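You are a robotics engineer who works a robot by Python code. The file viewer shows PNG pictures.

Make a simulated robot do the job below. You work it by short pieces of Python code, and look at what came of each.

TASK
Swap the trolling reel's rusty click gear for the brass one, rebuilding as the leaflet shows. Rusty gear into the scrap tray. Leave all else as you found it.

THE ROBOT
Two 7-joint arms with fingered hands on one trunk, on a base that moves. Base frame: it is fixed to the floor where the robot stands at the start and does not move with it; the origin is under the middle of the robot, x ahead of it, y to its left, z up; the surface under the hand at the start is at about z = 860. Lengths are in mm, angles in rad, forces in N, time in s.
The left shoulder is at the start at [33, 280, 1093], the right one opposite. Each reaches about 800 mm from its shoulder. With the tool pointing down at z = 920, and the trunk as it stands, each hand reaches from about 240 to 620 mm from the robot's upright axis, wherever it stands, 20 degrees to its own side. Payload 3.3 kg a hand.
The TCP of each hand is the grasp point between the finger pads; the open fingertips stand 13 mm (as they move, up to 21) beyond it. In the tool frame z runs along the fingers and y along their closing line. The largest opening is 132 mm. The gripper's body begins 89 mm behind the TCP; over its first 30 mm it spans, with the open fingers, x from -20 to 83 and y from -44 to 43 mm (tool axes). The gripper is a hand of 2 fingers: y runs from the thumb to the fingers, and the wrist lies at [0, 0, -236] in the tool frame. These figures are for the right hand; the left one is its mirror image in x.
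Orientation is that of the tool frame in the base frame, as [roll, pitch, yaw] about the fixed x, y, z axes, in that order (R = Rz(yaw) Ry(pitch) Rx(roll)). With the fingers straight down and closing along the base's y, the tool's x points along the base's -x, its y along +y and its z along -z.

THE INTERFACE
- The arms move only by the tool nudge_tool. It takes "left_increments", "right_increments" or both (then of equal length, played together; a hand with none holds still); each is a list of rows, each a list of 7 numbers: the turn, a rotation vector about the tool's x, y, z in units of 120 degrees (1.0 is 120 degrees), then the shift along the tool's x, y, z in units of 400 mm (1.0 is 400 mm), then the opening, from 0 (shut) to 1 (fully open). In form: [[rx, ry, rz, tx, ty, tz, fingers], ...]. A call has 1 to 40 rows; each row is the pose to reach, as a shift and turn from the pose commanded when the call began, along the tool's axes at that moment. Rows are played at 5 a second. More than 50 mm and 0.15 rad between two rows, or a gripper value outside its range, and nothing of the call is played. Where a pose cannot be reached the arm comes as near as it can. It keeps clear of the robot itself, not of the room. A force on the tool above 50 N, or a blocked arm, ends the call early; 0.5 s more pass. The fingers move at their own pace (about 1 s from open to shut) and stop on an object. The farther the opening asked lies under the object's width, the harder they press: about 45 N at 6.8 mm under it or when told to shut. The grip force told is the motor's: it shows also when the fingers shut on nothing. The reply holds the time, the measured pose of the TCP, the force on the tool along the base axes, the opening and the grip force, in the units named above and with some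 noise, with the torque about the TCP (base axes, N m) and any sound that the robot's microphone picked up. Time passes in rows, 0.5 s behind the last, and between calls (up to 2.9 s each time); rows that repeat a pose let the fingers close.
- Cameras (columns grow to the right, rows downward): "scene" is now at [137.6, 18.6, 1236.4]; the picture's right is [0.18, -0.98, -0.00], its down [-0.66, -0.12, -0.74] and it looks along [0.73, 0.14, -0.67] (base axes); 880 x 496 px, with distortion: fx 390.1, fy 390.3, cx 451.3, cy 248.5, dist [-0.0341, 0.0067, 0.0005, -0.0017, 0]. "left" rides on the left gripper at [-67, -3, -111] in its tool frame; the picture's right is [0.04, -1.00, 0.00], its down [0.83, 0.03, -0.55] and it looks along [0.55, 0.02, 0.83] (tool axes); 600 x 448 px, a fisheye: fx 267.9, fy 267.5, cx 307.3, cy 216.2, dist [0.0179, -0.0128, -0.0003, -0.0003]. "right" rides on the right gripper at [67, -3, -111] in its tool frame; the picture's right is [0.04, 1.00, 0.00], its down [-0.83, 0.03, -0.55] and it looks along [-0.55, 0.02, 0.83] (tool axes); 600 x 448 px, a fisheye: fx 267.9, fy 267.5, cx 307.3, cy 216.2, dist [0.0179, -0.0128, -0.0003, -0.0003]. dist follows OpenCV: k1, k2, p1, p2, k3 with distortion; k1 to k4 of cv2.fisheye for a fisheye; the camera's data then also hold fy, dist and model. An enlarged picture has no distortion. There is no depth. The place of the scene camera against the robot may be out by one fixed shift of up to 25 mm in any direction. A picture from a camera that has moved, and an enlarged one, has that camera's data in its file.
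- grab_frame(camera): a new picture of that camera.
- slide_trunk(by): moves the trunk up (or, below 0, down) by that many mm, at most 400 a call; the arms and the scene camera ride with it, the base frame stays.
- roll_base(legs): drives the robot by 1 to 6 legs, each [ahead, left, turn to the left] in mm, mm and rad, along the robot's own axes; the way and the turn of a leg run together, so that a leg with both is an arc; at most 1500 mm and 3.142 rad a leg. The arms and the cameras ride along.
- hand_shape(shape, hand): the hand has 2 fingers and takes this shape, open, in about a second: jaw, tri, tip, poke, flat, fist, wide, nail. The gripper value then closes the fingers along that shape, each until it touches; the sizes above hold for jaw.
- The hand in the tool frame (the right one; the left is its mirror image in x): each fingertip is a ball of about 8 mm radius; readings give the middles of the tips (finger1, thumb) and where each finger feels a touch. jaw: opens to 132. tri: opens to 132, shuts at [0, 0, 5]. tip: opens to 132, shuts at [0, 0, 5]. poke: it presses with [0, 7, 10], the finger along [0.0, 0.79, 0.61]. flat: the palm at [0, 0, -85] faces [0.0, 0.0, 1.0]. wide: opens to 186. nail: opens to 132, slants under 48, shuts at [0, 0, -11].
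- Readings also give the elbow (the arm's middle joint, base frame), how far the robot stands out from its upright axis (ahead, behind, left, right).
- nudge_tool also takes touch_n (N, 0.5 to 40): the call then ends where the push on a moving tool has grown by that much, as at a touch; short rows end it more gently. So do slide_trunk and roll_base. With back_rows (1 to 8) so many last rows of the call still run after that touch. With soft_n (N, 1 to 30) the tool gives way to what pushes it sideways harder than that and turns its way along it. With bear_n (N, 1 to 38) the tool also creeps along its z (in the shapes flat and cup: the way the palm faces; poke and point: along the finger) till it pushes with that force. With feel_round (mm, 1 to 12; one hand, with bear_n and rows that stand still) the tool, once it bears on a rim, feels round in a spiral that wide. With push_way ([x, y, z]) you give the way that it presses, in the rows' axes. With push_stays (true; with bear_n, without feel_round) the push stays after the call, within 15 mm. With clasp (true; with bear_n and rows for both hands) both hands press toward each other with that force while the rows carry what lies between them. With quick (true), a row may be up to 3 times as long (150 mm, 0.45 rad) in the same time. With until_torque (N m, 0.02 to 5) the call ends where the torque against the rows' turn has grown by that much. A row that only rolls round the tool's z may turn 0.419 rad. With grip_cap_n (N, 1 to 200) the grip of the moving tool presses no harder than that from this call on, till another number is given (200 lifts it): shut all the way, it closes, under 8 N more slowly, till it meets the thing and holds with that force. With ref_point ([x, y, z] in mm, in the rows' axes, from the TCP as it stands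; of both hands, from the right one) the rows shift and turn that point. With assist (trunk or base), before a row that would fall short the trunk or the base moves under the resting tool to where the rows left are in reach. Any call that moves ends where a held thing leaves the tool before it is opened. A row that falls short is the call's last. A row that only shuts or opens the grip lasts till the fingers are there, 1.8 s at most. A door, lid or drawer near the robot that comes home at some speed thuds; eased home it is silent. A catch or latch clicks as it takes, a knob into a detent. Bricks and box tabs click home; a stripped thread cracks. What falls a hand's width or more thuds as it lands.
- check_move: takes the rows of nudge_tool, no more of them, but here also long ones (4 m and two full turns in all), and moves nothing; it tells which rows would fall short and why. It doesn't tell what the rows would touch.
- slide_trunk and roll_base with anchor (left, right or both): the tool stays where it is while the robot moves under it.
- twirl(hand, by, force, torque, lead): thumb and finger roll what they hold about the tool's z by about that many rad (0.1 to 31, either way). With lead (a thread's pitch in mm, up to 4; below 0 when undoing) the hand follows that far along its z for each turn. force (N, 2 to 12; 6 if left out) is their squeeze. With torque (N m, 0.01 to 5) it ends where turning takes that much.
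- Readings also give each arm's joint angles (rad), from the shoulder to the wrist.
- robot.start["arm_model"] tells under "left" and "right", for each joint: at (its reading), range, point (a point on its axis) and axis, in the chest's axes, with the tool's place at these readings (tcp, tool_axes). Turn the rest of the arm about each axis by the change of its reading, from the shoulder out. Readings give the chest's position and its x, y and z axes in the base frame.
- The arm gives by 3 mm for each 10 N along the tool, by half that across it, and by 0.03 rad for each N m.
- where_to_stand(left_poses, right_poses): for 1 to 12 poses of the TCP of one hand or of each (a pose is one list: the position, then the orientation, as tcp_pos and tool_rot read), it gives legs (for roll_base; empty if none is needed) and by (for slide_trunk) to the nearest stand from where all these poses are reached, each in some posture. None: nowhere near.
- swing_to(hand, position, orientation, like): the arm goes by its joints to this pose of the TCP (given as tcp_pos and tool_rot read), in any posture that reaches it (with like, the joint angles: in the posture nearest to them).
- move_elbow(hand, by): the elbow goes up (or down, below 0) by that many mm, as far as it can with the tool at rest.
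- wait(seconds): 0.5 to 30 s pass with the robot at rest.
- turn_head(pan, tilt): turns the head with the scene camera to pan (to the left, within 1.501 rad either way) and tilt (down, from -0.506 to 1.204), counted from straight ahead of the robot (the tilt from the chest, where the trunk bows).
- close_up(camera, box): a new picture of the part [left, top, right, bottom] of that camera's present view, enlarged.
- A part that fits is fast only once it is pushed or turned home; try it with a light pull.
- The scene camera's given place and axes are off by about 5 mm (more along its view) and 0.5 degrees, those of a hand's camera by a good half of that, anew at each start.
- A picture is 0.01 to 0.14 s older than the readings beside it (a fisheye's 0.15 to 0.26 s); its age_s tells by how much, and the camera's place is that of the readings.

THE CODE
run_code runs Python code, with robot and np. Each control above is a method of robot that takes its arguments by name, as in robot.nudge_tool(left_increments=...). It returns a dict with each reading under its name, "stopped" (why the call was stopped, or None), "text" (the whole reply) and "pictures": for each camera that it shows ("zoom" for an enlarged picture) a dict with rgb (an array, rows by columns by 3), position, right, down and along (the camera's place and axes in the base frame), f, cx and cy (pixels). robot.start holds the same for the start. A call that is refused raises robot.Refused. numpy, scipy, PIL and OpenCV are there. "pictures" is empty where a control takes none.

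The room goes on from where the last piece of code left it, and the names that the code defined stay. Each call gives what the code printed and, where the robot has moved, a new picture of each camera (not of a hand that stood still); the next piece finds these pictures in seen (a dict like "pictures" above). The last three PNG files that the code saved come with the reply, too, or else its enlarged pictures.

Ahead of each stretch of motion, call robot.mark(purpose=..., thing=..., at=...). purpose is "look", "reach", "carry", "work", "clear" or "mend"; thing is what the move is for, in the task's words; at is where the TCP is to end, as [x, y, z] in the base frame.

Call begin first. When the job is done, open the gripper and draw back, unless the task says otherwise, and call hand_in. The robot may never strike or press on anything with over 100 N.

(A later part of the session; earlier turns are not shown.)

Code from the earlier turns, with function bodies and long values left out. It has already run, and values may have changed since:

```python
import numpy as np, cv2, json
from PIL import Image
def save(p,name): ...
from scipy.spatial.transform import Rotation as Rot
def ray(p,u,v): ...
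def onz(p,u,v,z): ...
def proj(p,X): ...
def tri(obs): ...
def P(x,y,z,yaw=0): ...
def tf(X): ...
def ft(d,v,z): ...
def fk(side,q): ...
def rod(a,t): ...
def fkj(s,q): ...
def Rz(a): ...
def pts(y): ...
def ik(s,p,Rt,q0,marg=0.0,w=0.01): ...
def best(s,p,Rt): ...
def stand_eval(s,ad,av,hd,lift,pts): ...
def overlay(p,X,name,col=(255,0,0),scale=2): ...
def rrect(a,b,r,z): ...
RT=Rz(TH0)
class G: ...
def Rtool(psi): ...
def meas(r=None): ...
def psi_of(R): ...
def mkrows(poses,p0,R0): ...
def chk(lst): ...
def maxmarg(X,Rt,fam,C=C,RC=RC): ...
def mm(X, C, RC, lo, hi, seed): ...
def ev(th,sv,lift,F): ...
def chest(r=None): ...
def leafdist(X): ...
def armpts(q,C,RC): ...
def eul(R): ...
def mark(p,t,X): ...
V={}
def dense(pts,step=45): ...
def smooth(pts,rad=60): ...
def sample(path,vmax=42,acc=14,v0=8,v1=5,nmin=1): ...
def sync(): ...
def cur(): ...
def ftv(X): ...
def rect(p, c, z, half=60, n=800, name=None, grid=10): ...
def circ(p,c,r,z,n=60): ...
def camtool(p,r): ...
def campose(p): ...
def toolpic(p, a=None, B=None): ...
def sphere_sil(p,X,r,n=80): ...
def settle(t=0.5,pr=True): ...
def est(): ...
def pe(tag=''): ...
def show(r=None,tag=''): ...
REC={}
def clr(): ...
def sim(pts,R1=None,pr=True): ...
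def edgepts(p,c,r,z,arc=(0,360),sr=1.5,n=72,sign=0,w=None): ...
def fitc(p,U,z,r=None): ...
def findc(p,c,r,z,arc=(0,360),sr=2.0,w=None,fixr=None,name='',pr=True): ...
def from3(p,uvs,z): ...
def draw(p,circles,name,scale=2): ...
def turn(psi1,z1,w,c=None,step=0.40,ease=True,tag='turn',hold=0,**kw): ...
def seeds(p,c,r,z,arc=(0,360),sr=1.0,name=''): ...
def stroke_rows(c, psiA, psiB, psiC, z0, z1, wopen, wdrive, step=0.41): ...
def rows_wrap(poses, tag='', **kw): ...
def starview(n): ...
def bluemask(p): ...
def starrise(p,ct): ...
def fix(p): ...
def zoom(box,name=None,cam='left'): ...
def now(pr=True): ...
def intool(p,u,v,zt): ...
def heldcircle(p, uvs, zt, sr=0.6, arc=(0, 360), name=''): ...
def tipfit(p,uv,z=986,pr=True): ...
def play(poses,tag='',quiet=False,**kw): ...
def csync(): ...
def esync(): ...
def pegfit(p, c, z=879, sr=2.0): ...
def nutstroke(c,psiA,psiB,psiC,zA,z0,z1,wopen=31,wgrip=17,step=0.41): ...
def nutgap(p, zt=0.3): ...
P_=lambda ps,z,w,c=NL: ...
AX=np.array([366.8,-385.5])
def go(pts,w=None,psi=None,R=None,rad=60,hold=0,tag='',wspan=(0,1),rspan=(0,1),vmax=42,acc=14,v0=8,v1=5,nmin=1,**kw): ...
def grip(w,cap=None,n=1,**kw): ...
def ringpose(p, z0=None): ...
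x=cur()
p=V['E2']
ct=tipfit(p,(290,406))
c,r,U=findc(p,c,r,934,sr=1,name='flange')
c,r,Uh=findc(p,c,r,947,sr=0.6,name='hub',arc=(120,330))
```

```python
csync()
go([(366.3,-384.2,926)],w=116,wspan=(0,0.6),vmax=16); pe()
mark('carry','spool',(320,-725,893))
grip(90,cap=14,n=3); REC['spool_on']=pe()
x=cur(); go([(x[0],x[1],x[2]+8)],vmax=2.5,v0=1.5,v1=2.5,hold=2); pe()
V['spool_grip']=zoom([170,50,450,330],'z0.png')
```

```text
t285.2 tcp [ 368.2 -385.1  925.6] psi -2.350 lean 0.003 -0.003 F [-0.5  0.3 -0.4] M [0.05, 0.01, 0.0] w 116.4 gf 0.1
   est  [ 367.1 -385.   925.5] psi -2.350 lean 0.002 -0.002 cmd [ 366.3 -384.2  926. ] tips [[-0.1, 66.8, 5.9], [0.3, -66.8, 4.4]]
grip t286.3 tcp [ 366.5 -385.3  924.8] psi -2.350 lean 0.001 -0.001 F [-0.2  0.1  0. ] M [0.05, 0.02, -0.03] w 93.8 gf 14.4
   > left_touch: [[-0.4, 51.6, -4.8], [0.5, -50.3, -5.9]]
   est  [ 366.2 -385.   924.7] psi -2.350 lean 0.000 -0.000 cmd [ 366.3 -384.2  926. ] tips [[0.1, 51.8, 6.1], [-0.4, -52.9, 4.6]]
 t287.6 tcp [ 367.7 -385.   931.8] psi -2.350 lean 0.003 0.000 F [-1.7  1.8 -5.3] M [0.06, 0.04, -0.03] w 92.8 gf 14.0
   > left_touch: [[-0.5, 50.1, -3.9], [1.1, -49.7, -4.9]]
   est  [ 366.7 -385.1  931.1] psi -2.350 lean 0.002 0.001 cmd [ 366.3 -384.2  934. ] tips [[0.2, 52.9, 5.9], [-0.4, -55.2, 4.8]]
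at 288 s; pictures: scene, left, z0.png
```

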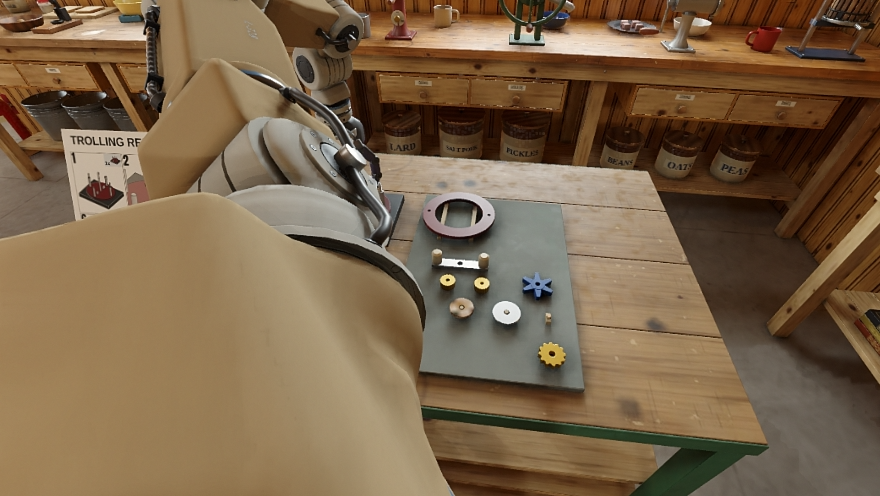

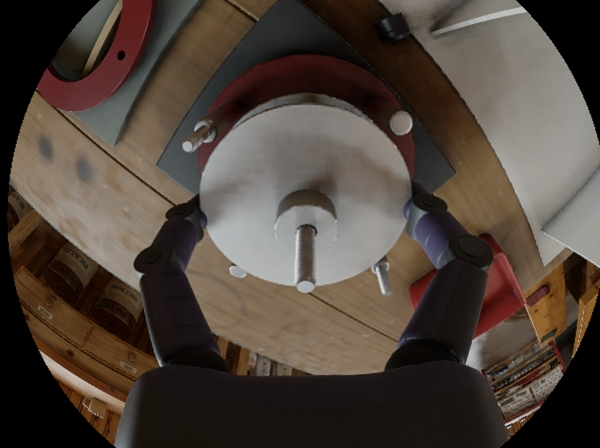

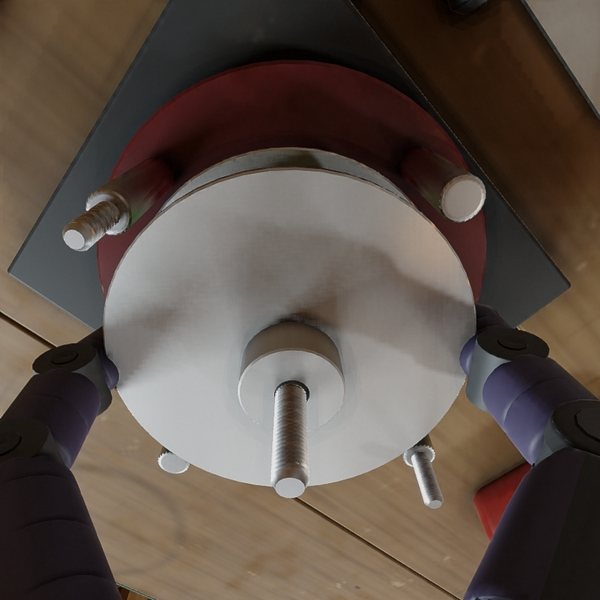

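```python
x=cur(); G.g=84/132
r=go([(x[0]-0.4,x[1]+0.4,x[2]+6),(x[0]-0.4,x[1]+0.4,1026)],vmax=12,v0=3,v1=5,acc=2.5,grip_cap_n=20); pe()
V['spool_up']=zoom([170,50,450,330],'z0.png')
```

```text
t290.3 tcp [ 364.9 -385.9 1026.5] psi -2.350 lean 0.003 -0.003 F [-0.1 -0.  -5. ] M [0.0, 0.02, 0.02] w 89.9 gf 20.2
   > left_touch: [[-1.4, 51.7, -3.4], [0.4, -48.6, -5.4]]
   est  [ 365.8 -384.9 1025.6] psi -2.351 lean 0.003 -0.002 cmd [ 365.9 -383.8 1026. ] tips [[0.2, 51.7, 6.1], [-0.4, -52.7, 4.9]]
at 290 s; pictures: scene, left, z0.png
```

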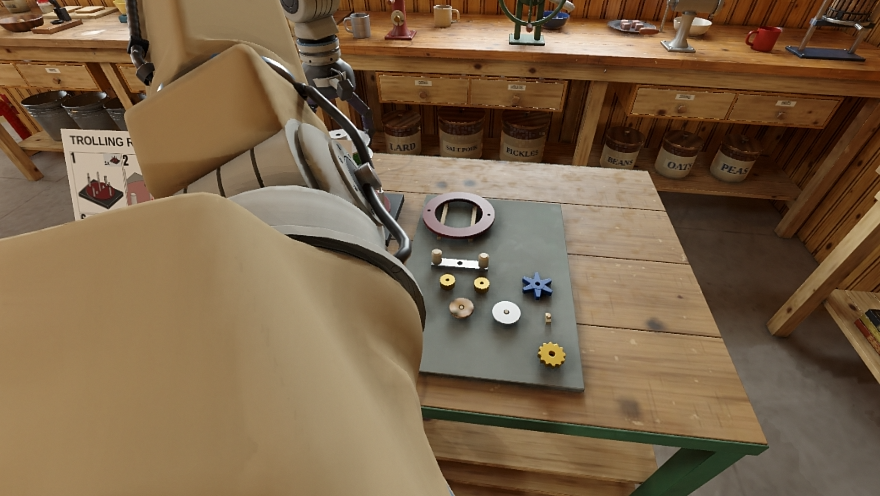

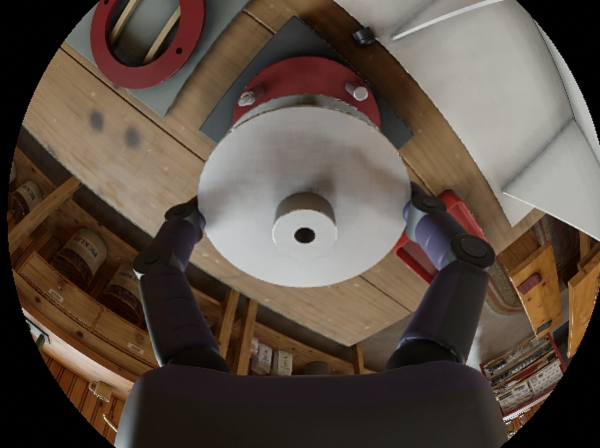

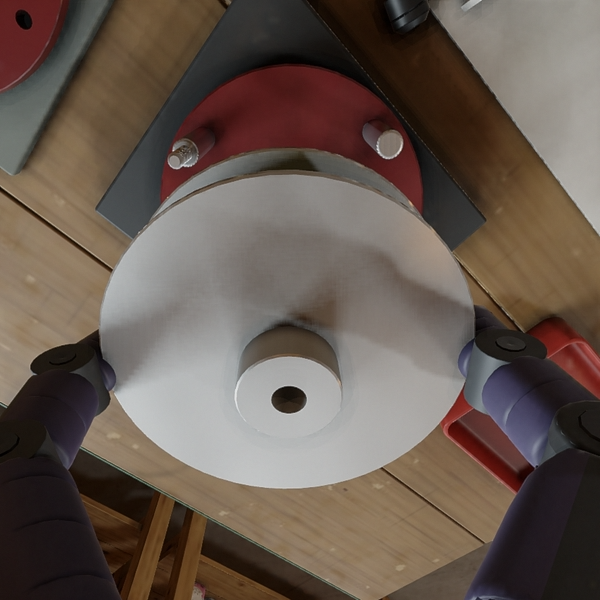

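```python
path=[(366,-560,1026),(322,-728,990),(322,-728,912)]
sim(path); 
p0,R0=G.cmd; X=sample(smooth([cur()]+path+[(322,-728,888)],[60,40,1]))
print(robot.check_move(left_increments=mkrows([(ft(*x),R0,G.g) for x in X],p0,R0))['text'].split('\n')[0])
r=go(path,rad=[60,40],vmax=38,acc=10,v0=5,v1=4); clr()
if not r['stopped']:
    go([(322,-728,884)],vmax=3,v0=3,v1=3,touch_n=5); REC['spool_mat']=pe()
```

```text
sim min clearance 156 max err 0.0 min margin 0.17
every row is in reach
 t294.1 tcp [ 325.4 -729.1  911.1] psi -2.350 lean 0.003 -0.003 F [-0.   0.5 -4.7] M [0.03, -0.01, 0.01] w 90.1 gf 19.8
   > left_touch: [[-1.3, 51.3, -3.5], [1.0, -49.2, -6.9]]
   leaflet clearance upper/fore/wrist/hand [207, 215, 276, 276] elbow [ 204. -577. 1312.] q [-0.878, 2.183, 0.276, 1.433, -0.897, 0.45, 2.304]
 t296.7 tcp [ 326.8 -730.1  888.6] psi -2.350 lean 0.005 -0.003 F [ 0.1 -0.3 -4.6] M [-0.04, 0.01, 0.0] w 88.8 gf 19.9
   > left_touch: [[-0.9, 49.2, -2.3], [0.7, -48.8, -8.3]]
   > stopped in row 10 (left hand): the force on the tool changed by as much as was asked; the commanded pose now lies on the row's line, as far along as the tool got
   est  [ 326.3 -729.8  888.5] psi -2.350 lean 0.004 -0.001 cmd [ 326.8 -730.1  888.6] tips [[-0.8, 52.6, 5.4], [0.3, -52.1, 4.6]]
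at 297 s; pictures: scene, left
```

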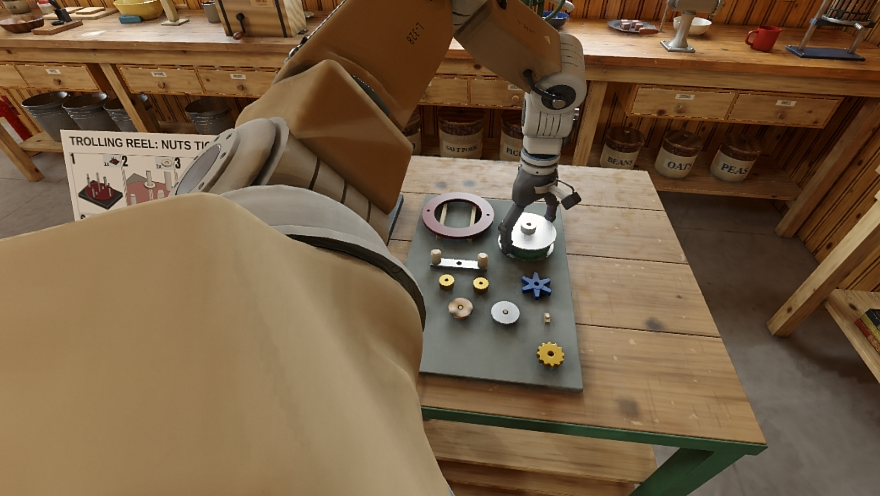

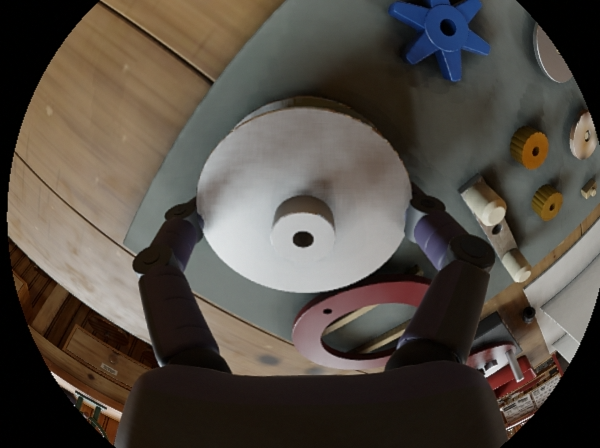

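```python
x=cur(); mark('clear','spool',(326.5,-730,950))
play([(ft(x[0],x[1],x[2]-1.5),G.cmd[1],G.g)]*2+[(ft(x[0],x[1],x[2]-1.5),G.cmd[1],118/132)]*2,'open'); settle(); REC['spool_mat']=pe()
V['spool_mat']=zoom([170,50,450,330],'z0.png'); zoom([490,200,570,280],'z1.png',cam='scene');
```

```text
open t298.3 tcp [ 326.3 -728.8  886.6] psi -2.350 lean 0.003 -0.003 F [0.5 0.2 0.1] M [0.01, 0.0, 0.0] w 119.1 gf 0.1
 t298.8 tcp [ 326.3 -728.8  886.6] psi -2.350 lean 0.003 -0.003 F [-0.   0.5  0.2] M [0.02, -0.04, -0.02] w 119.1 gf 0.0
   cam-tcp [ 325.2 -728.8  887.2] psi -2.3525 lean 0.0030 -0.0014 cmd [ 326.8 -730.1  887.1]
   est  [ 325.7 -728.8  886.9] psi -2.351 lean 0.003 -0.002 cmd [ 326.8 -730.1  887.1] tips [[0.3, 66.7, 6.2], [-0.5, -69.2, 4.3]]
at 299 s; pictures: scene, left, z0.png, z1.png
```

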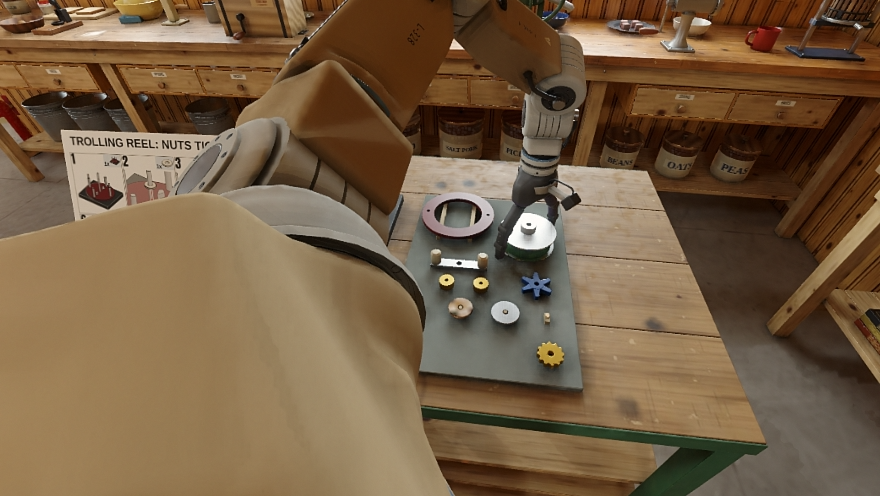

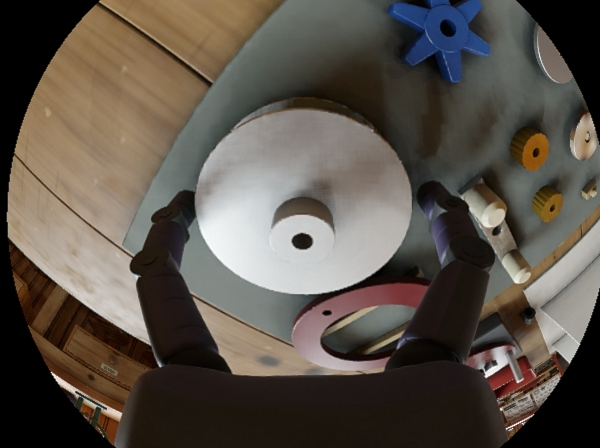

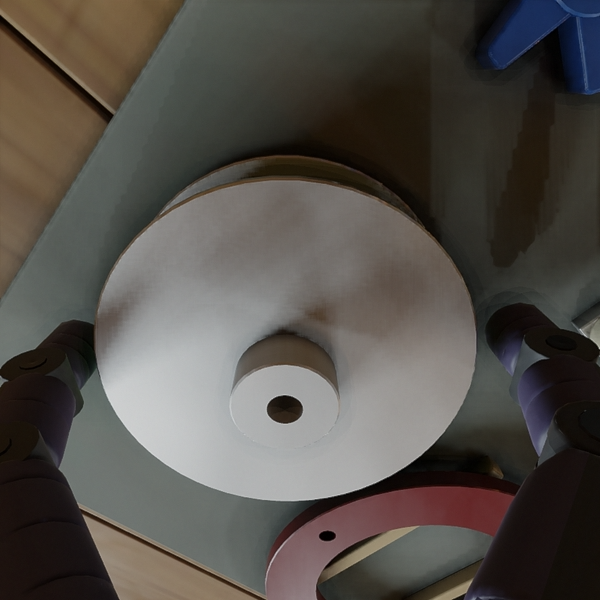

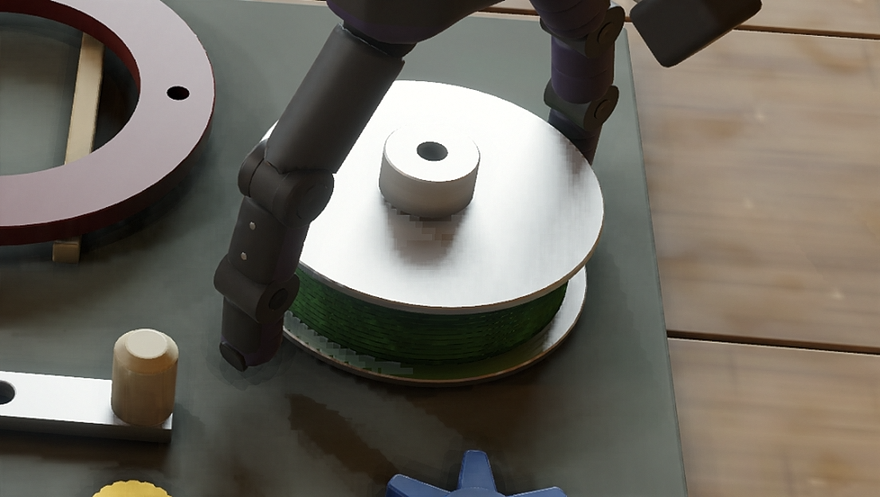

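```python
mark('reach','rusty click gear',(*AX,906))
esync()
go([(326,-729,965),(366,-520,1012),(*AX,1012),(*AX,955)],psi=1.25*np.pi,w=54,wspan=(0.25,0.8),rad=[40,60,20]); settle(); clr()
V['F2']=zoom([190,40,430,280],'z0.png'); V['F1']=zoom([255,100,365,210],'z1.png')
```

```text
t302.1 tcp [ 364.6 -386.4  955.9] psi -2.350 lean 0.003 -0.003 F [ 0.5 -0.1  0. ] M [0.03, -0.0, 0.01] w 51.4 gf 0.1
 t302.6 tcp [ 364.7 -386.4  956.1] psi -2.350 lean 0.003 -0.003 F [-0.2  0.1  0.3] M [-0.0, 0.01, 0.0] w 53.7 gf 0.1
   cam-tcp [ 363.8 -385.4  956.7] psi -2.3509 lean 0.0034 -0.0005 cmd [ 366.8 -385.5  955. ]
   leaflet clearance upper/fore/wrist/hand [207, 170, 169, 153] elbow [ 155. -383. 1324.] q [0.508, 2.035, -1.22, 1.26, -1.019, 0.585, 1.4]
at 303 s; pictures: scene, left, z0.png, z1.png
```

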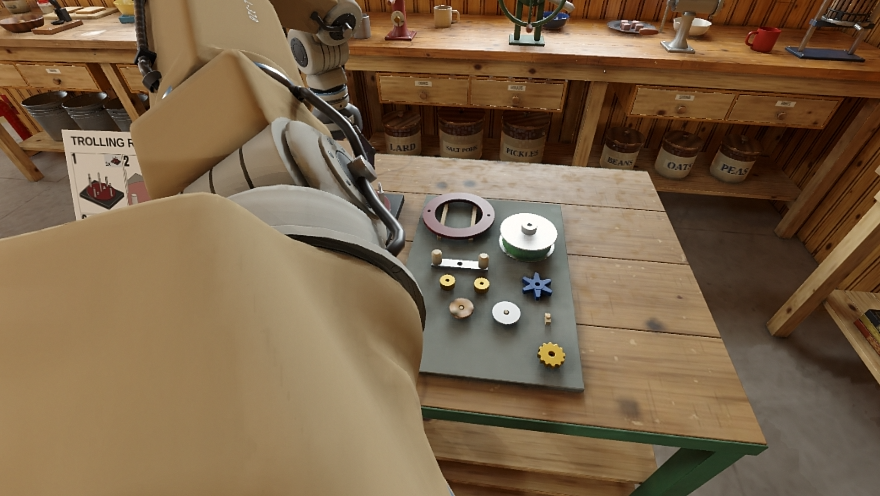

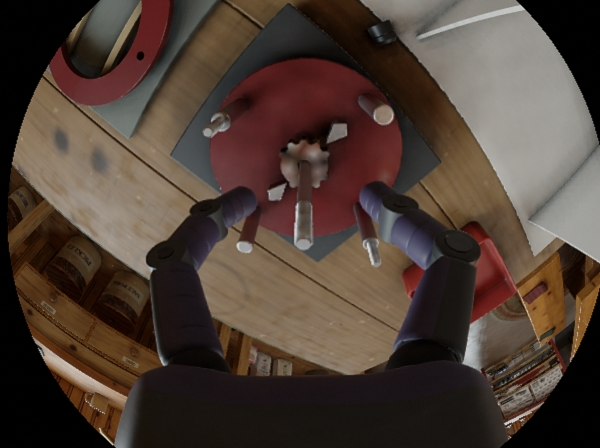

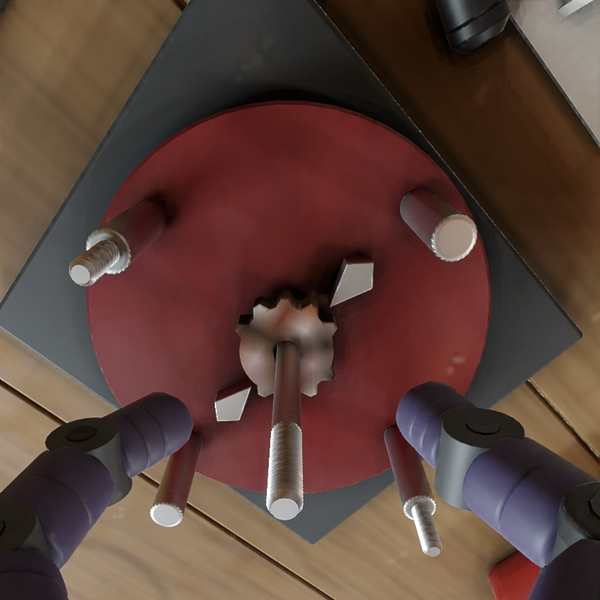

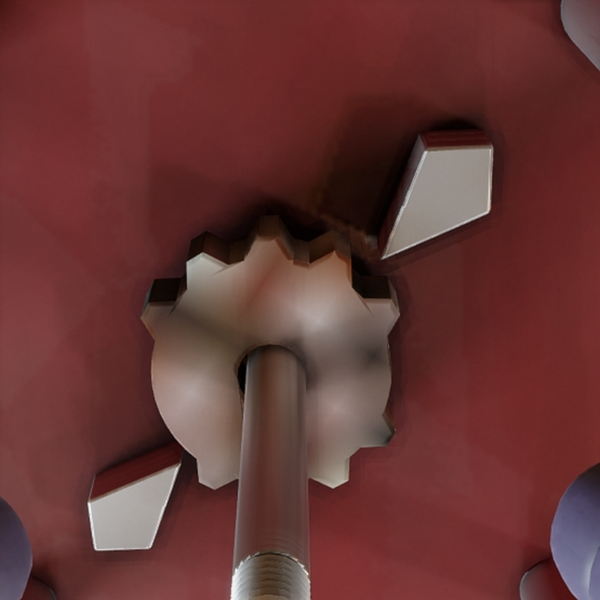

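```python
p=V['F2']; ct=tipfit(p,(286,509))
U=np.array([(152,360),(152,385),(160,415),(178,444),(390,345),(391,380),(387,405),(232,261),(312,262),(360,447)],float)
for z in (898,901,904,907): print(z,fitc(V['F1'],U,z), [np.linalg.norm(tf(onz(V['F1'],*uv,z))[:2]-ct).round(1) for uv in [(268,236),(142,315),(397,310),(210,487),(340,487)]])
c,r=from3(p,[(290,102),(87,300),(490,300),(330,491)],884); c,r,U2=findc(p,c,r,884,sr=1.2,name='plate')
for z in (880,884,888): print(z,fitc(p,U2,z)[:2])
for z in (892,896,900): print('pawl tips',z,tf(onz(V['F1'],383,257,z)),tf(onz(V['F1'],180,461,z)))
print('tray',[tf(onz(V['tray'],*uv,z)) for z in (893,) for uv in [(80,150),(505,140),(458,460),(122,465)]],[tf(onz(V['tray'],*uv,863)) for uv in [(95,62),(470,50)]])
```

```text
circle tip z 986 c [365.95, -385.68] r 2.94 res 0.08 n 72
898 (array([ 368.1, -384.6]), np.float64(16.607914464774744), 0.0648787632643284) [np.float64(16.8), np.float64(18.9), np.float64(17.6), np.float64(21.8), np.float64(21.6)]
901 (array([ 367.1, -385.4]), np.float64(16.319376753874423), 0.0638229259057006) [np.float64(17.8), np.float64(19.0), np.float64(17.9), np.float64(20.3), np.float64(20.1)]
904 (array([ 366.2, -386.2]), np.float64(16.030841335265702), 0.06276489262351959) [np.float64(18.7), np.float64(19.1), np.float64(18.2), np.float64(18.8), np.float64(18.7)]
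907 (array([ 365.2, -387. ]), np.float64(15.742308323863575), 0.061704558406421306) [np.float64(19.6), np.float64(19.3), np.float64(18.5), np.float64(17.4), np.float64(17.3)]
   circle plate z 884 c [368.02, -384.04] r 73.60 res 0.09 n 61
880 (array([ 369.2, -383. ]), np.float64(75.17465184639413))
884 (array([ 368., -384.]), np.float64(73.59764830533463))
888 (array([ 366.8, -385.1]), np.float64(72.02064818677688))
pawl tips 892 [ 347.2 -383.4  892. ] [ 389.1 -383.6  892. ]
pawl tips 896 [ 346.5 -384.5  896. ] [ 387.4 -384.6  896. ]
pawl tips 900 [ 345.7 -385.6  900. ] [ 385.7 -385.7  900. ]
tray [array([ 400.8, -203.5,  893. ]), array([ 294.5, -202.7,  893. ]), array([291.5, -57.4, 893. ]), array([401.3, -59.1, 893. ])] [array([ 399. , -206.4,  863. ]), array([ 297. , -206.6,  863. ])]
at 303 s; pictures: none, as the robot has not moved
```

```python
csync()
p0,R0=G.cmd
for tgt,ps in (((348,-178,897),1.5*np.pi),((348,-178,897),1.25*np.pi),((345,-170,890),1.25*np.pi)):
    X=sample(smooth([cur(),(366,-386,1010),(tgt[0],tgt[1],1000),tgt],[20,50]))
    n=len(X); print(tgt,round(ps,2),robot.check_move(left_increments=mkrows([(ft(*x),Rtool(1.25*np.pi+(ps-1.25*np.pi)*(i+1)/n),G.g) for i,x in enumerate(X)],p0,R0))['text'].split('\n')[0])
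    sim([(366,-386,1010),(tgt[0],tgt[1],1000),tgt],Rtool(ps))
go([(366.1,-386.2,935),(366.1,-386.2,905.5)],w=46,vmax=14,rad=1); pe(); clr()
mark('carry','rusty click gear',(348,-178,897))
grip(26,cap=5,n=3); REC['gear_on']=pe(); V['gear_grip']=zoom([245,125,375,255],'z0.png')
```

```text
(348, -178, 897) 4.71 left hand would fall short: row 9, 10, 11 (row 9: joint 3 at its end (1 is at the shoulder); short by 9.0 mm and 0.017 rad; another posture of the arm reaches the last pose; with assist the robot looks for a place from which the rows are in reach)
   sim min clearance 81 max err 14.5 min margin 0.02
(348, -178, 897) 3.93 left hand would fall short: row 9, 10, 11 (row 9: joint 3 at its end (1 is at the shoulder); short by 9.0 mm and 0.0 rad; another posture of the arm reaches the last pose; with assist the robot looks for a place from which the rows are in reach)
   sim min clearance 81 max err 14.5 min margin 0.02
(345, -170, 890) 3.93 left hand would fall short: row 9, 10, 11 (row 9: joint 3 at its end (1 is at the shoulder); short by 30.0 mm and 0.0 rad; the last pose is in reach with the trunk moved by -50.0 mm; with assist the robot looks for a place from which the rows are in reach)
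   sim min clearance 78 max err 21.4 min margin 0.02
 t303.8 tcp [ 366.9 -386.   906.6] psi -2.350 lean 0.003 -0.003 F [-0.  -1.  -0.8] M [-0.0, 0.02, -0.03] w 45.0 gf 0.0
   est  [ 366.1 -386.4  906.2] psi -2.350 lean 0.002 -0.001 cmd [ 366.1 -386.2  905.5] tips [[0.2, 30.3, 5.0], [-0.1, -31.6, 4.5]]
   leaflet clearance upper/fore/wrist/hand [178, 134, 152, 154] elbow [ 166. -384. 1294.] q [0.583, 1.934, -1.36, 1.232, -0.915, 0.525, 1.436]
grip t304.9 tcp [ 367.  -386.2  906.8] psi -2.350 lean 0.003 -0.003 F [-0.1 -0.3  0.2] M [-0.0, 0.01, 0.01] w 32.0 gf 5.0
   > left_touch: [[0.0, 18.7, 4.9], [0.9, -19.5, 5.3]]
   est  [ 366.2 -386.6  906.4] psi -2.350 lean 0.002 -0.001 cmd [ 366.1 -386.2  905.5] tips [[0.4, 23.9, 5.6], [0.2, -25.5, 5.0]]
at 305 s; pictures: scene, left, z0.png
```

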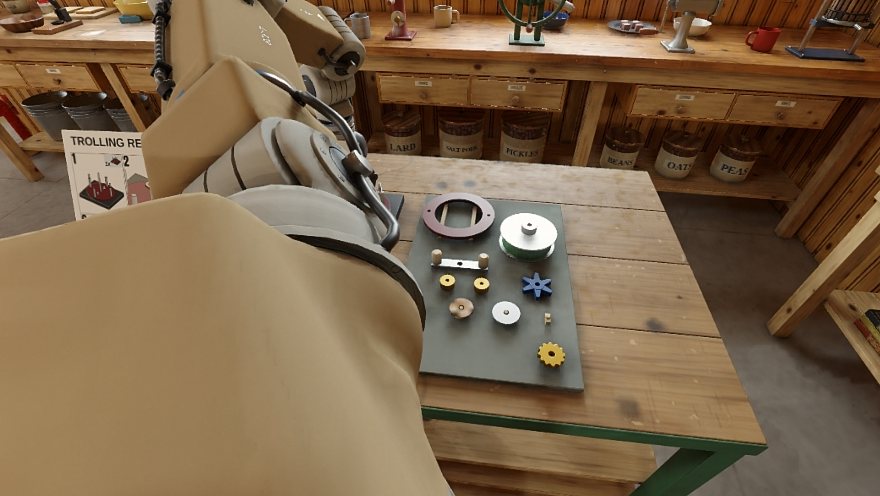

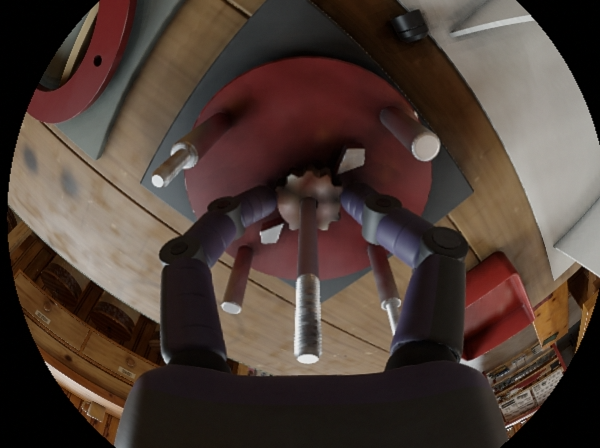

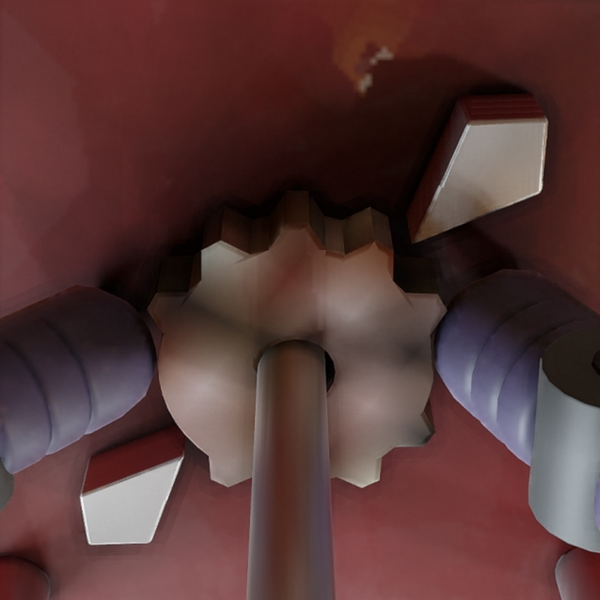

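```python
x=cur(); go([(x[0],x[1],1008)],vmax=14,v0=2.5,v1=6,acc=3); pe()
V['gear_up']=zoom([245,85,375,215],'z0.png')
def Rlean(psi,ld,lv):
    # tool z tipped toward +depth by ld and +v by lv (rad)
    return RT@Rot.from_rotvec([lv,-ld,0]).as_matrix()@RT.T@Rtool(psi)
def trial(path,R1,rad=50,rspan=(0,1)):
    p0,R0=G.cmd; rv=Rot.from_matrix(R0.T@R1).as_rotvec()
    X=sample(smooth([cur()]+path,rad),nmin=int(np.ceil(np.linalg.norm(rv)/0.135/(rspan[1]-rspan[0])))); n=len(X)
    poses=[(ft(*x),R0@Rot.from_rotvec(rv*np.clip(((i+1)/n-rspan[0])/(rspan[1]-rspan[0]),0,1)).as_matrix(),G.g) for i,x in enumerate(X)]
    print(robot.check_move(left_increments=mkrows(poses,p0,R0))['text'].split('\n')[0]); sim(path,R1)
for tgt,lv,ld in (((350,-170,897),0.2,0),((350,-165,897),0.3,0),((355,-165,895),0.3,-0.1),((350,-170,905),0.25,0)):
    R1=Rlean(1.25*np.pi,ld,lv); print(tgt,lv,ld,RT.T@R1[:,2]); trial([(356,-215,990),tgt],R1,rspan=(0,0.7))
```

```text
t307.4 tcp [ 365.5 -387.3 1007.3] psi -2.350 lean 0.004 -0.001 F [-0.1 -0.2 -0.9] M [-0.03, 0.0, 0.01] w 31.6 gf 5.5
   > left_touch: [[0.0, 18.2, 5.0], [1.1, -17.8, 4.6]]
   est  [ 365.4 -386.4 1007.1] psi -2.351 lean 0.005 -0.001 cmd [ 366.1 -386.2 1008. ] tips [[0.4, 23.9, 5.6], [0.2, -25.5, 5.0]]
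(350, -170, 897) 0.2 0 [ 0.   0.2 -1. ]
every row is in reach
   sim min clearance 87 max err 0.1 min margin 0.22
(350, -165, 897) 0.3 0 [ 0.   0.3 -1. ]
every row is in reach
   sim min clearance 91 max err 0.1 min margin 0.35
(355, -165, 895) 0.3 -0.1 [-0.1  0.3 -1. ]
left hand would fall short: row 9 (row 9: joint 3 at its end (1 is at the shoulder); short by 3.0 mm and 0.0 rad; another posture of the arm reaches the last pose; with assist the robot looks for a place from which the rows are in reach)
   sim min clearance 76 max err 1.5 min margin 0.02
(350, -170, 905) 0.25 0 [ 0.   0.2 -1. ]
every row is in reach
   sim min clearance 97 max err 0.1 min margin 0.36
at 307 s; pictures: scene, left, z0.png
```

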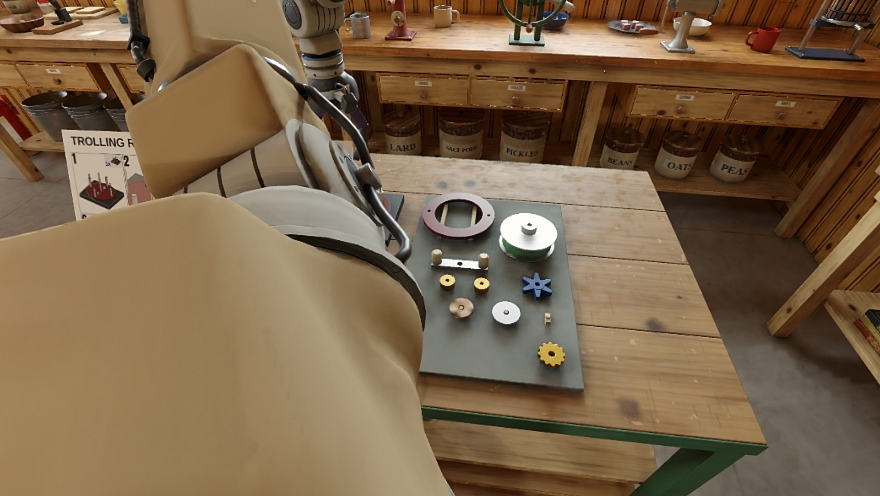

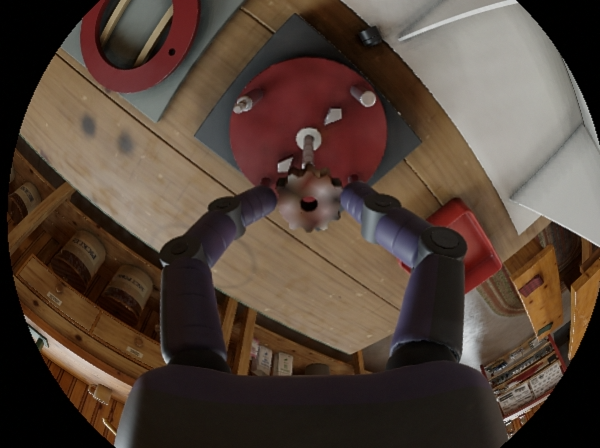

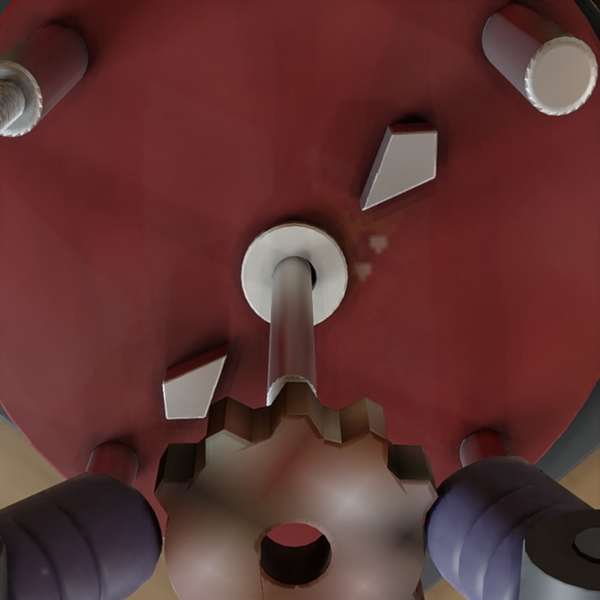

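```python
R1=Rlean(1.25*np.pi,0,0.33)
go([(360,-200,1000),(357,-168,940)],R=R1,rad=50,rspan=(0,0.85),v1=6); clr(); print(G.st['left_elbow'])
zoom([200,60,420,280],'z0.png');
```

```text
t310.0 tcp [ 354.6 -168.2  939.6] psi -2.378 lean 0.001 0.327 F [-0.3  0.2 -0.4] M [-0.05, 0.02, 0.03] w 31.5 gf 4.7
   > left_touch: [[-2.2, 18.2, 4.8], [0.8, -19.2, 4.3]]
   leaflet clearance upper/fore/wrist/hand [155, 123, 149, 144] elbow [ 167. -376. 1270.] q [0.637, 1.876, -1.869, 0.766, -0.817, 0.668, 1.143]
[545.9, -28.0, 1270.1]
at 310 s; pictures: scene, left, z0.png
```

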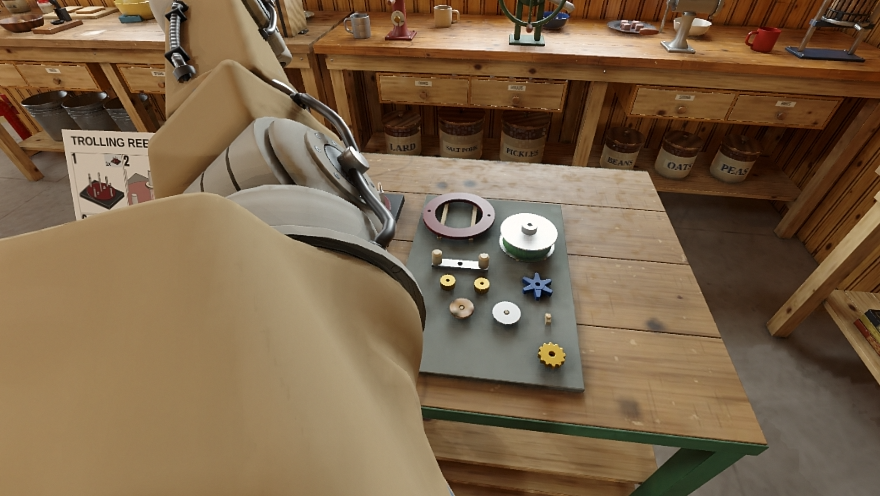

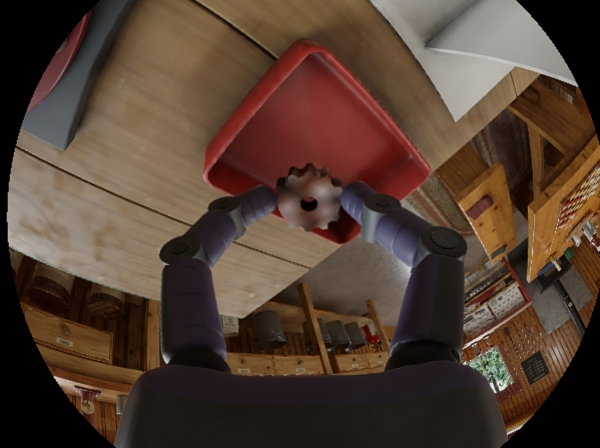

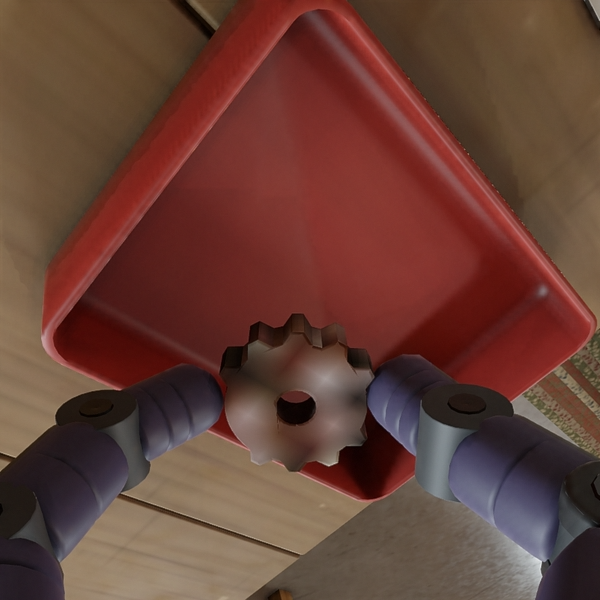

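```python
esync(); trial([(352,-160,899)],G.cmd[1])
r=go([(352,-160,899)],vmax=12,v1=4,touch_n=5); clr()
if not r['stopped']:
    mark('clear','rusty click gear',(356,-200,1000))
    grip(46,n=2); settle(); V['tray_after']=zoom([200,60,420,280],'z0.png')
```

```text
every row is in reach
   sim min clearance 92 max err 0.0 min margin 0.41
 t312.2 tcp [ 351.9 -161.4  898.7] psi -2.376 lean 0.001 0.327 F [ 0.2 -0.1 -1.1] M [-0.0, 0.02, -0.07] w 31.8 gf 4.8
   > left_touch: [[-1.4, 17.0, 5.0], [0.6, -19.1, 5.2]]
   leaflet clearance upper/fore/wrist/hand [129, 91, 128, 141] elbow [ 169. -374. 1244.] q [0.834, 1.803, -2.169, 0.733, -0.66, 0.675, 1.258]
grip t313.3 tcp [ 352.  -161.3  898.9] psi -2.376 lean 0.001 0.327 F [-0.2 -0.1 -0.2] M [0.02, -0.03, -0.02] w 45.7 gf 0.1
 t313.8 tcp [ 352.  -161.3  898.9] psi -2.378 lean 0.001 0.327 F [ 0.  -0.2  0.2] M [-0.01, -0.0, -0.03] w 45.7 gf 0.0
   cam-tcp [ 351.9 -160.8  898.1] psi -2.3790 lean -0.0000 0.3291 cmd [ 352. -160.  899.]
at 314 s; pictures: scene, left, z0.png
```

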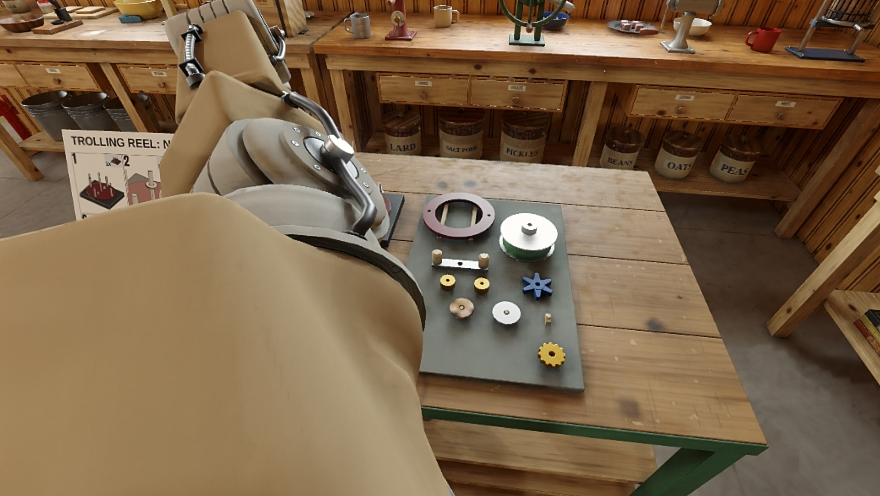

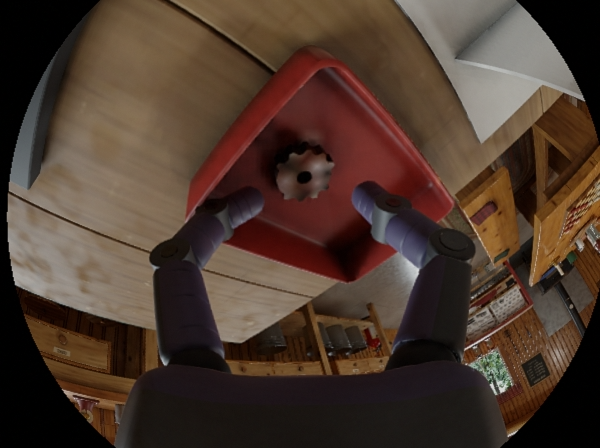

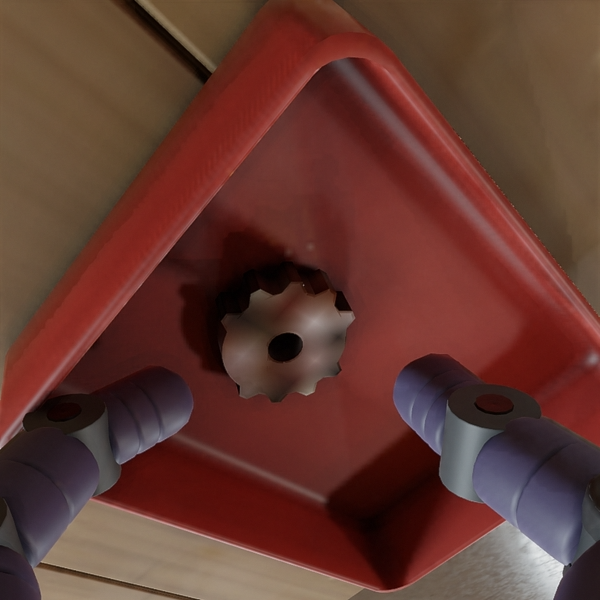

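```python
def crop(p,X,half,k,gamma=0.55):
    u,v=proj(p,ft(*X))[0]; u0,v0=int(u-half),int(v-half); H,W=p['rgb'].shape[:2]
    im=np.zeros((2*half,2*half,3),np.uint8); a,b,c,d=max(0,v0),min(H,v0+2*half),max(0,u0),min(W,u0+2*half)
    im[a-v0:b-v0,c-u0:d-u0]=p['rgb'][a:b,c:d]
    im=np.clip(255*(cv2.resize(im,None,fx=k,fy=k,interpolation=cv2.INTER_CUBIC)/255.)**gamma,0,255).astype(np.uint8)
    return im,lambda uv:((uv[0]-u0+.5)*k,(uv[1]-v0+.5)*k)
def cylpts(c,ax,r=8.75,L=21,n=40):
    # c: centre of the open face, ax: unit vector from the open face to the top
    ax=np.array(ax,float); ax/=np.linalg.norm(ax); e1=np.cross(ax,[0.01,0.02,1]); e1/=np.linalg.norm(e1); e2=np.cross(ax,e1); t=np.linspace(0,2*np.pi,n)[:,None]
    ring=lambda s,rr:np.array(c)+ax*s+rr*(np.cos(t)*e1+np.sin(t)*e2)
    return np.vstack([ring(0,r),ring(0,4.2),ring(L-3,r),ring(L,5.7)])
def capcheck(c,ax,views,name='z0.png'):
    tiles=[]
    for p,half,k in views:
        im,f=crop(p,np.array(c)+10*np.array(ax),half,k)
        for uv in proj(p,ftv(cylpts(c,ax))): cv2.circle(im,tuple(int(x) for x in f(uv)),1,(0,255,0),-1)
        tiles.append(cv2.resize(im,(600,600)))
    Image.fromarray(np.hstack(tiles)).save(name)
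print(tf(onz(V['i_cap'],374,327,872)),tf(onz(V['i_cap'],345,389,866)),[tf(onz(V['i_cap'],*uv,866)) for uv in [(0,365),(599,326)]])
print(tf(onz(V['m2'],571,228,872)),tf(onz(V['E2'],455,5,872)))
c0=tf(onz(V['i_cap'],374,327,872))
capcheck(c0,(0,1,0),[(V['i_cap'],200,1.5),(V['m2'],50,6),(V['ring_up'],50,6)])
for uv in [(447,139),(545,203),(599,240)]: print(uv,[tf(onz(V['m'],*uv,z)) for z in (866,)], (lambda o,d: tf(o+d*(-384-tf(o)[1])/(RT.T@d)[1]))(*ray(V['m'],*uv)))
for uv in [(188,138),(80,160),(15,268)]: print(uv,(lambda o,d: tf(o+d*(-384-tf(o)[1])/(RT.T@d)[1]))(*ray(V['c'],*uv)))
```

```text
[ 259.8 -420.9  872. ] [ 243.2 -394.7  866. ] [array([ 252.1, -328.4,  866. ]), array([ 255.2, -457.1,  866. ])]
[ 261.3 -410.6  872. ] [ 264.6 -403.9  872. ]
(447, 139) [array([ 240.7, -391.4,  866. ])] [ 226.7 -384.   841.2]
(545, 203) [array([  69.4, -322.9,  866. ])] [ 204.6 -384.   965.1]
(599, 240) [array([-173.7, -241.8,  866. ])] [ 183.4 -384.  1009.1]
(188, 138) [ 239.7 -384.   867.1]
(80, 160) [  78.8 -384.   876.4]
(15, 268) [ 191.2 -384.  1065.2]
at 314 s; pictures: z0.png
```

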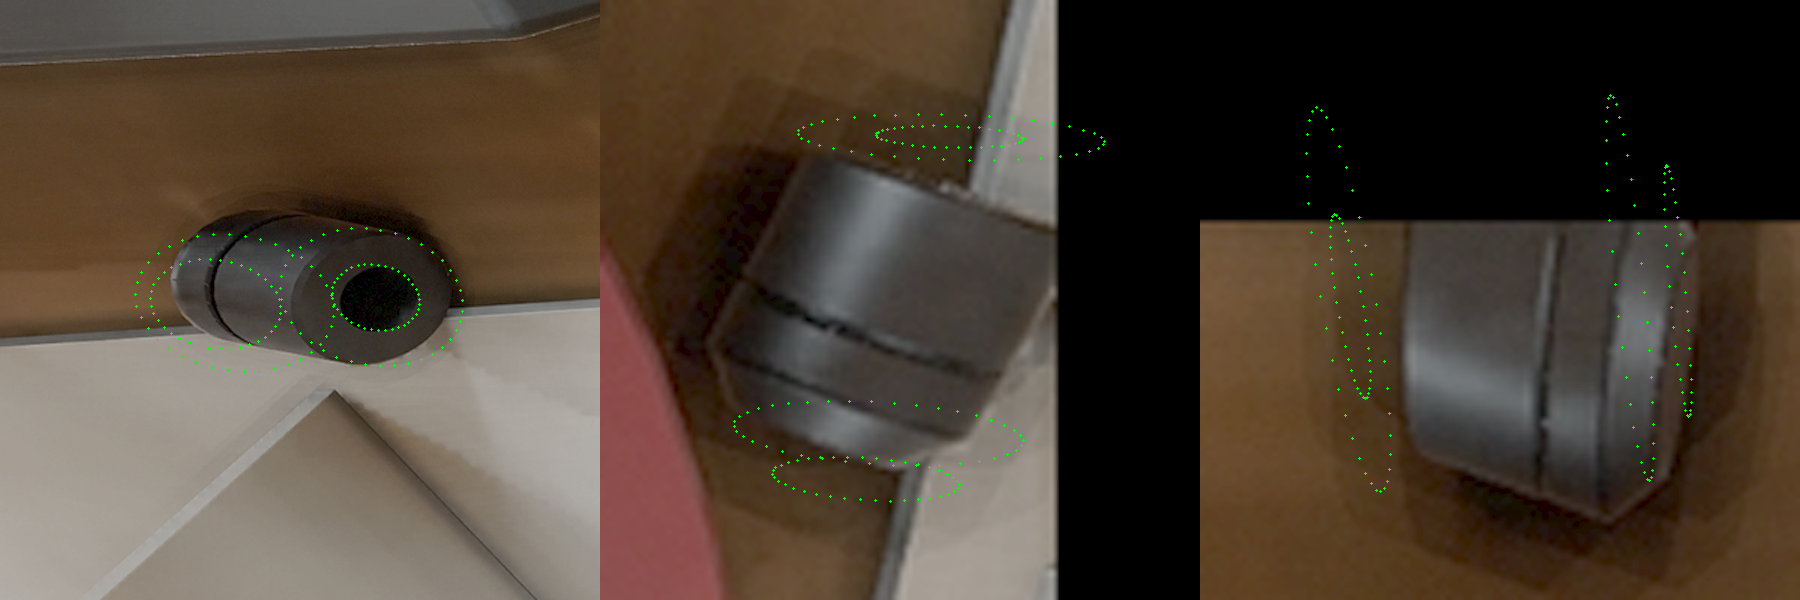

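```python
def cylpts(c,ax,r=8.5,L=18.5,n=40):
    ax=np.array(ax,float); ax/=np.linalg.norm(ax); e1=np.cross(ax,[0.01,0.02,1]); e1/=np.linalg.norm(e1); e2=np.cross(ax,e1); t=np.linspace(0,2*np.pi,n)[:,None]
    ring=lambda s,rr:np.array(c)+ax*s+rr*(np.cos(t)*e1+np.sin(t)*e2)
    return np.vstack([ring(0,r),ring(0,4.0),ring(L-2.8,r),ring(L,5.7)])
X,e=tri([(V['i_cap'],374,327),(V['m2'],577,205.5)]); print(tf(X),e)
capc=np.array([259.3,-419.3,871.5]); capax=np.array([0.2,0.98,0])
capcheck(capc,capax,[(V['i_cap'],200,1.5),(V['m2'],50,6),(V['F2'],60,5)])
print([tf(onz(V['h1'],*uv,866)) for uv in [(464,518),(0,540),(304,556)]])
```

```text
[ 259.5 -418.4  870.1] [0.5, 0.5]
[array([ 257.9, -471.3,  866. ]), array([ 252.7, -224.7,  866. ]), array([ 236.1, -387.2,  866. ])]
at 314 s; pictures: z0.png
```

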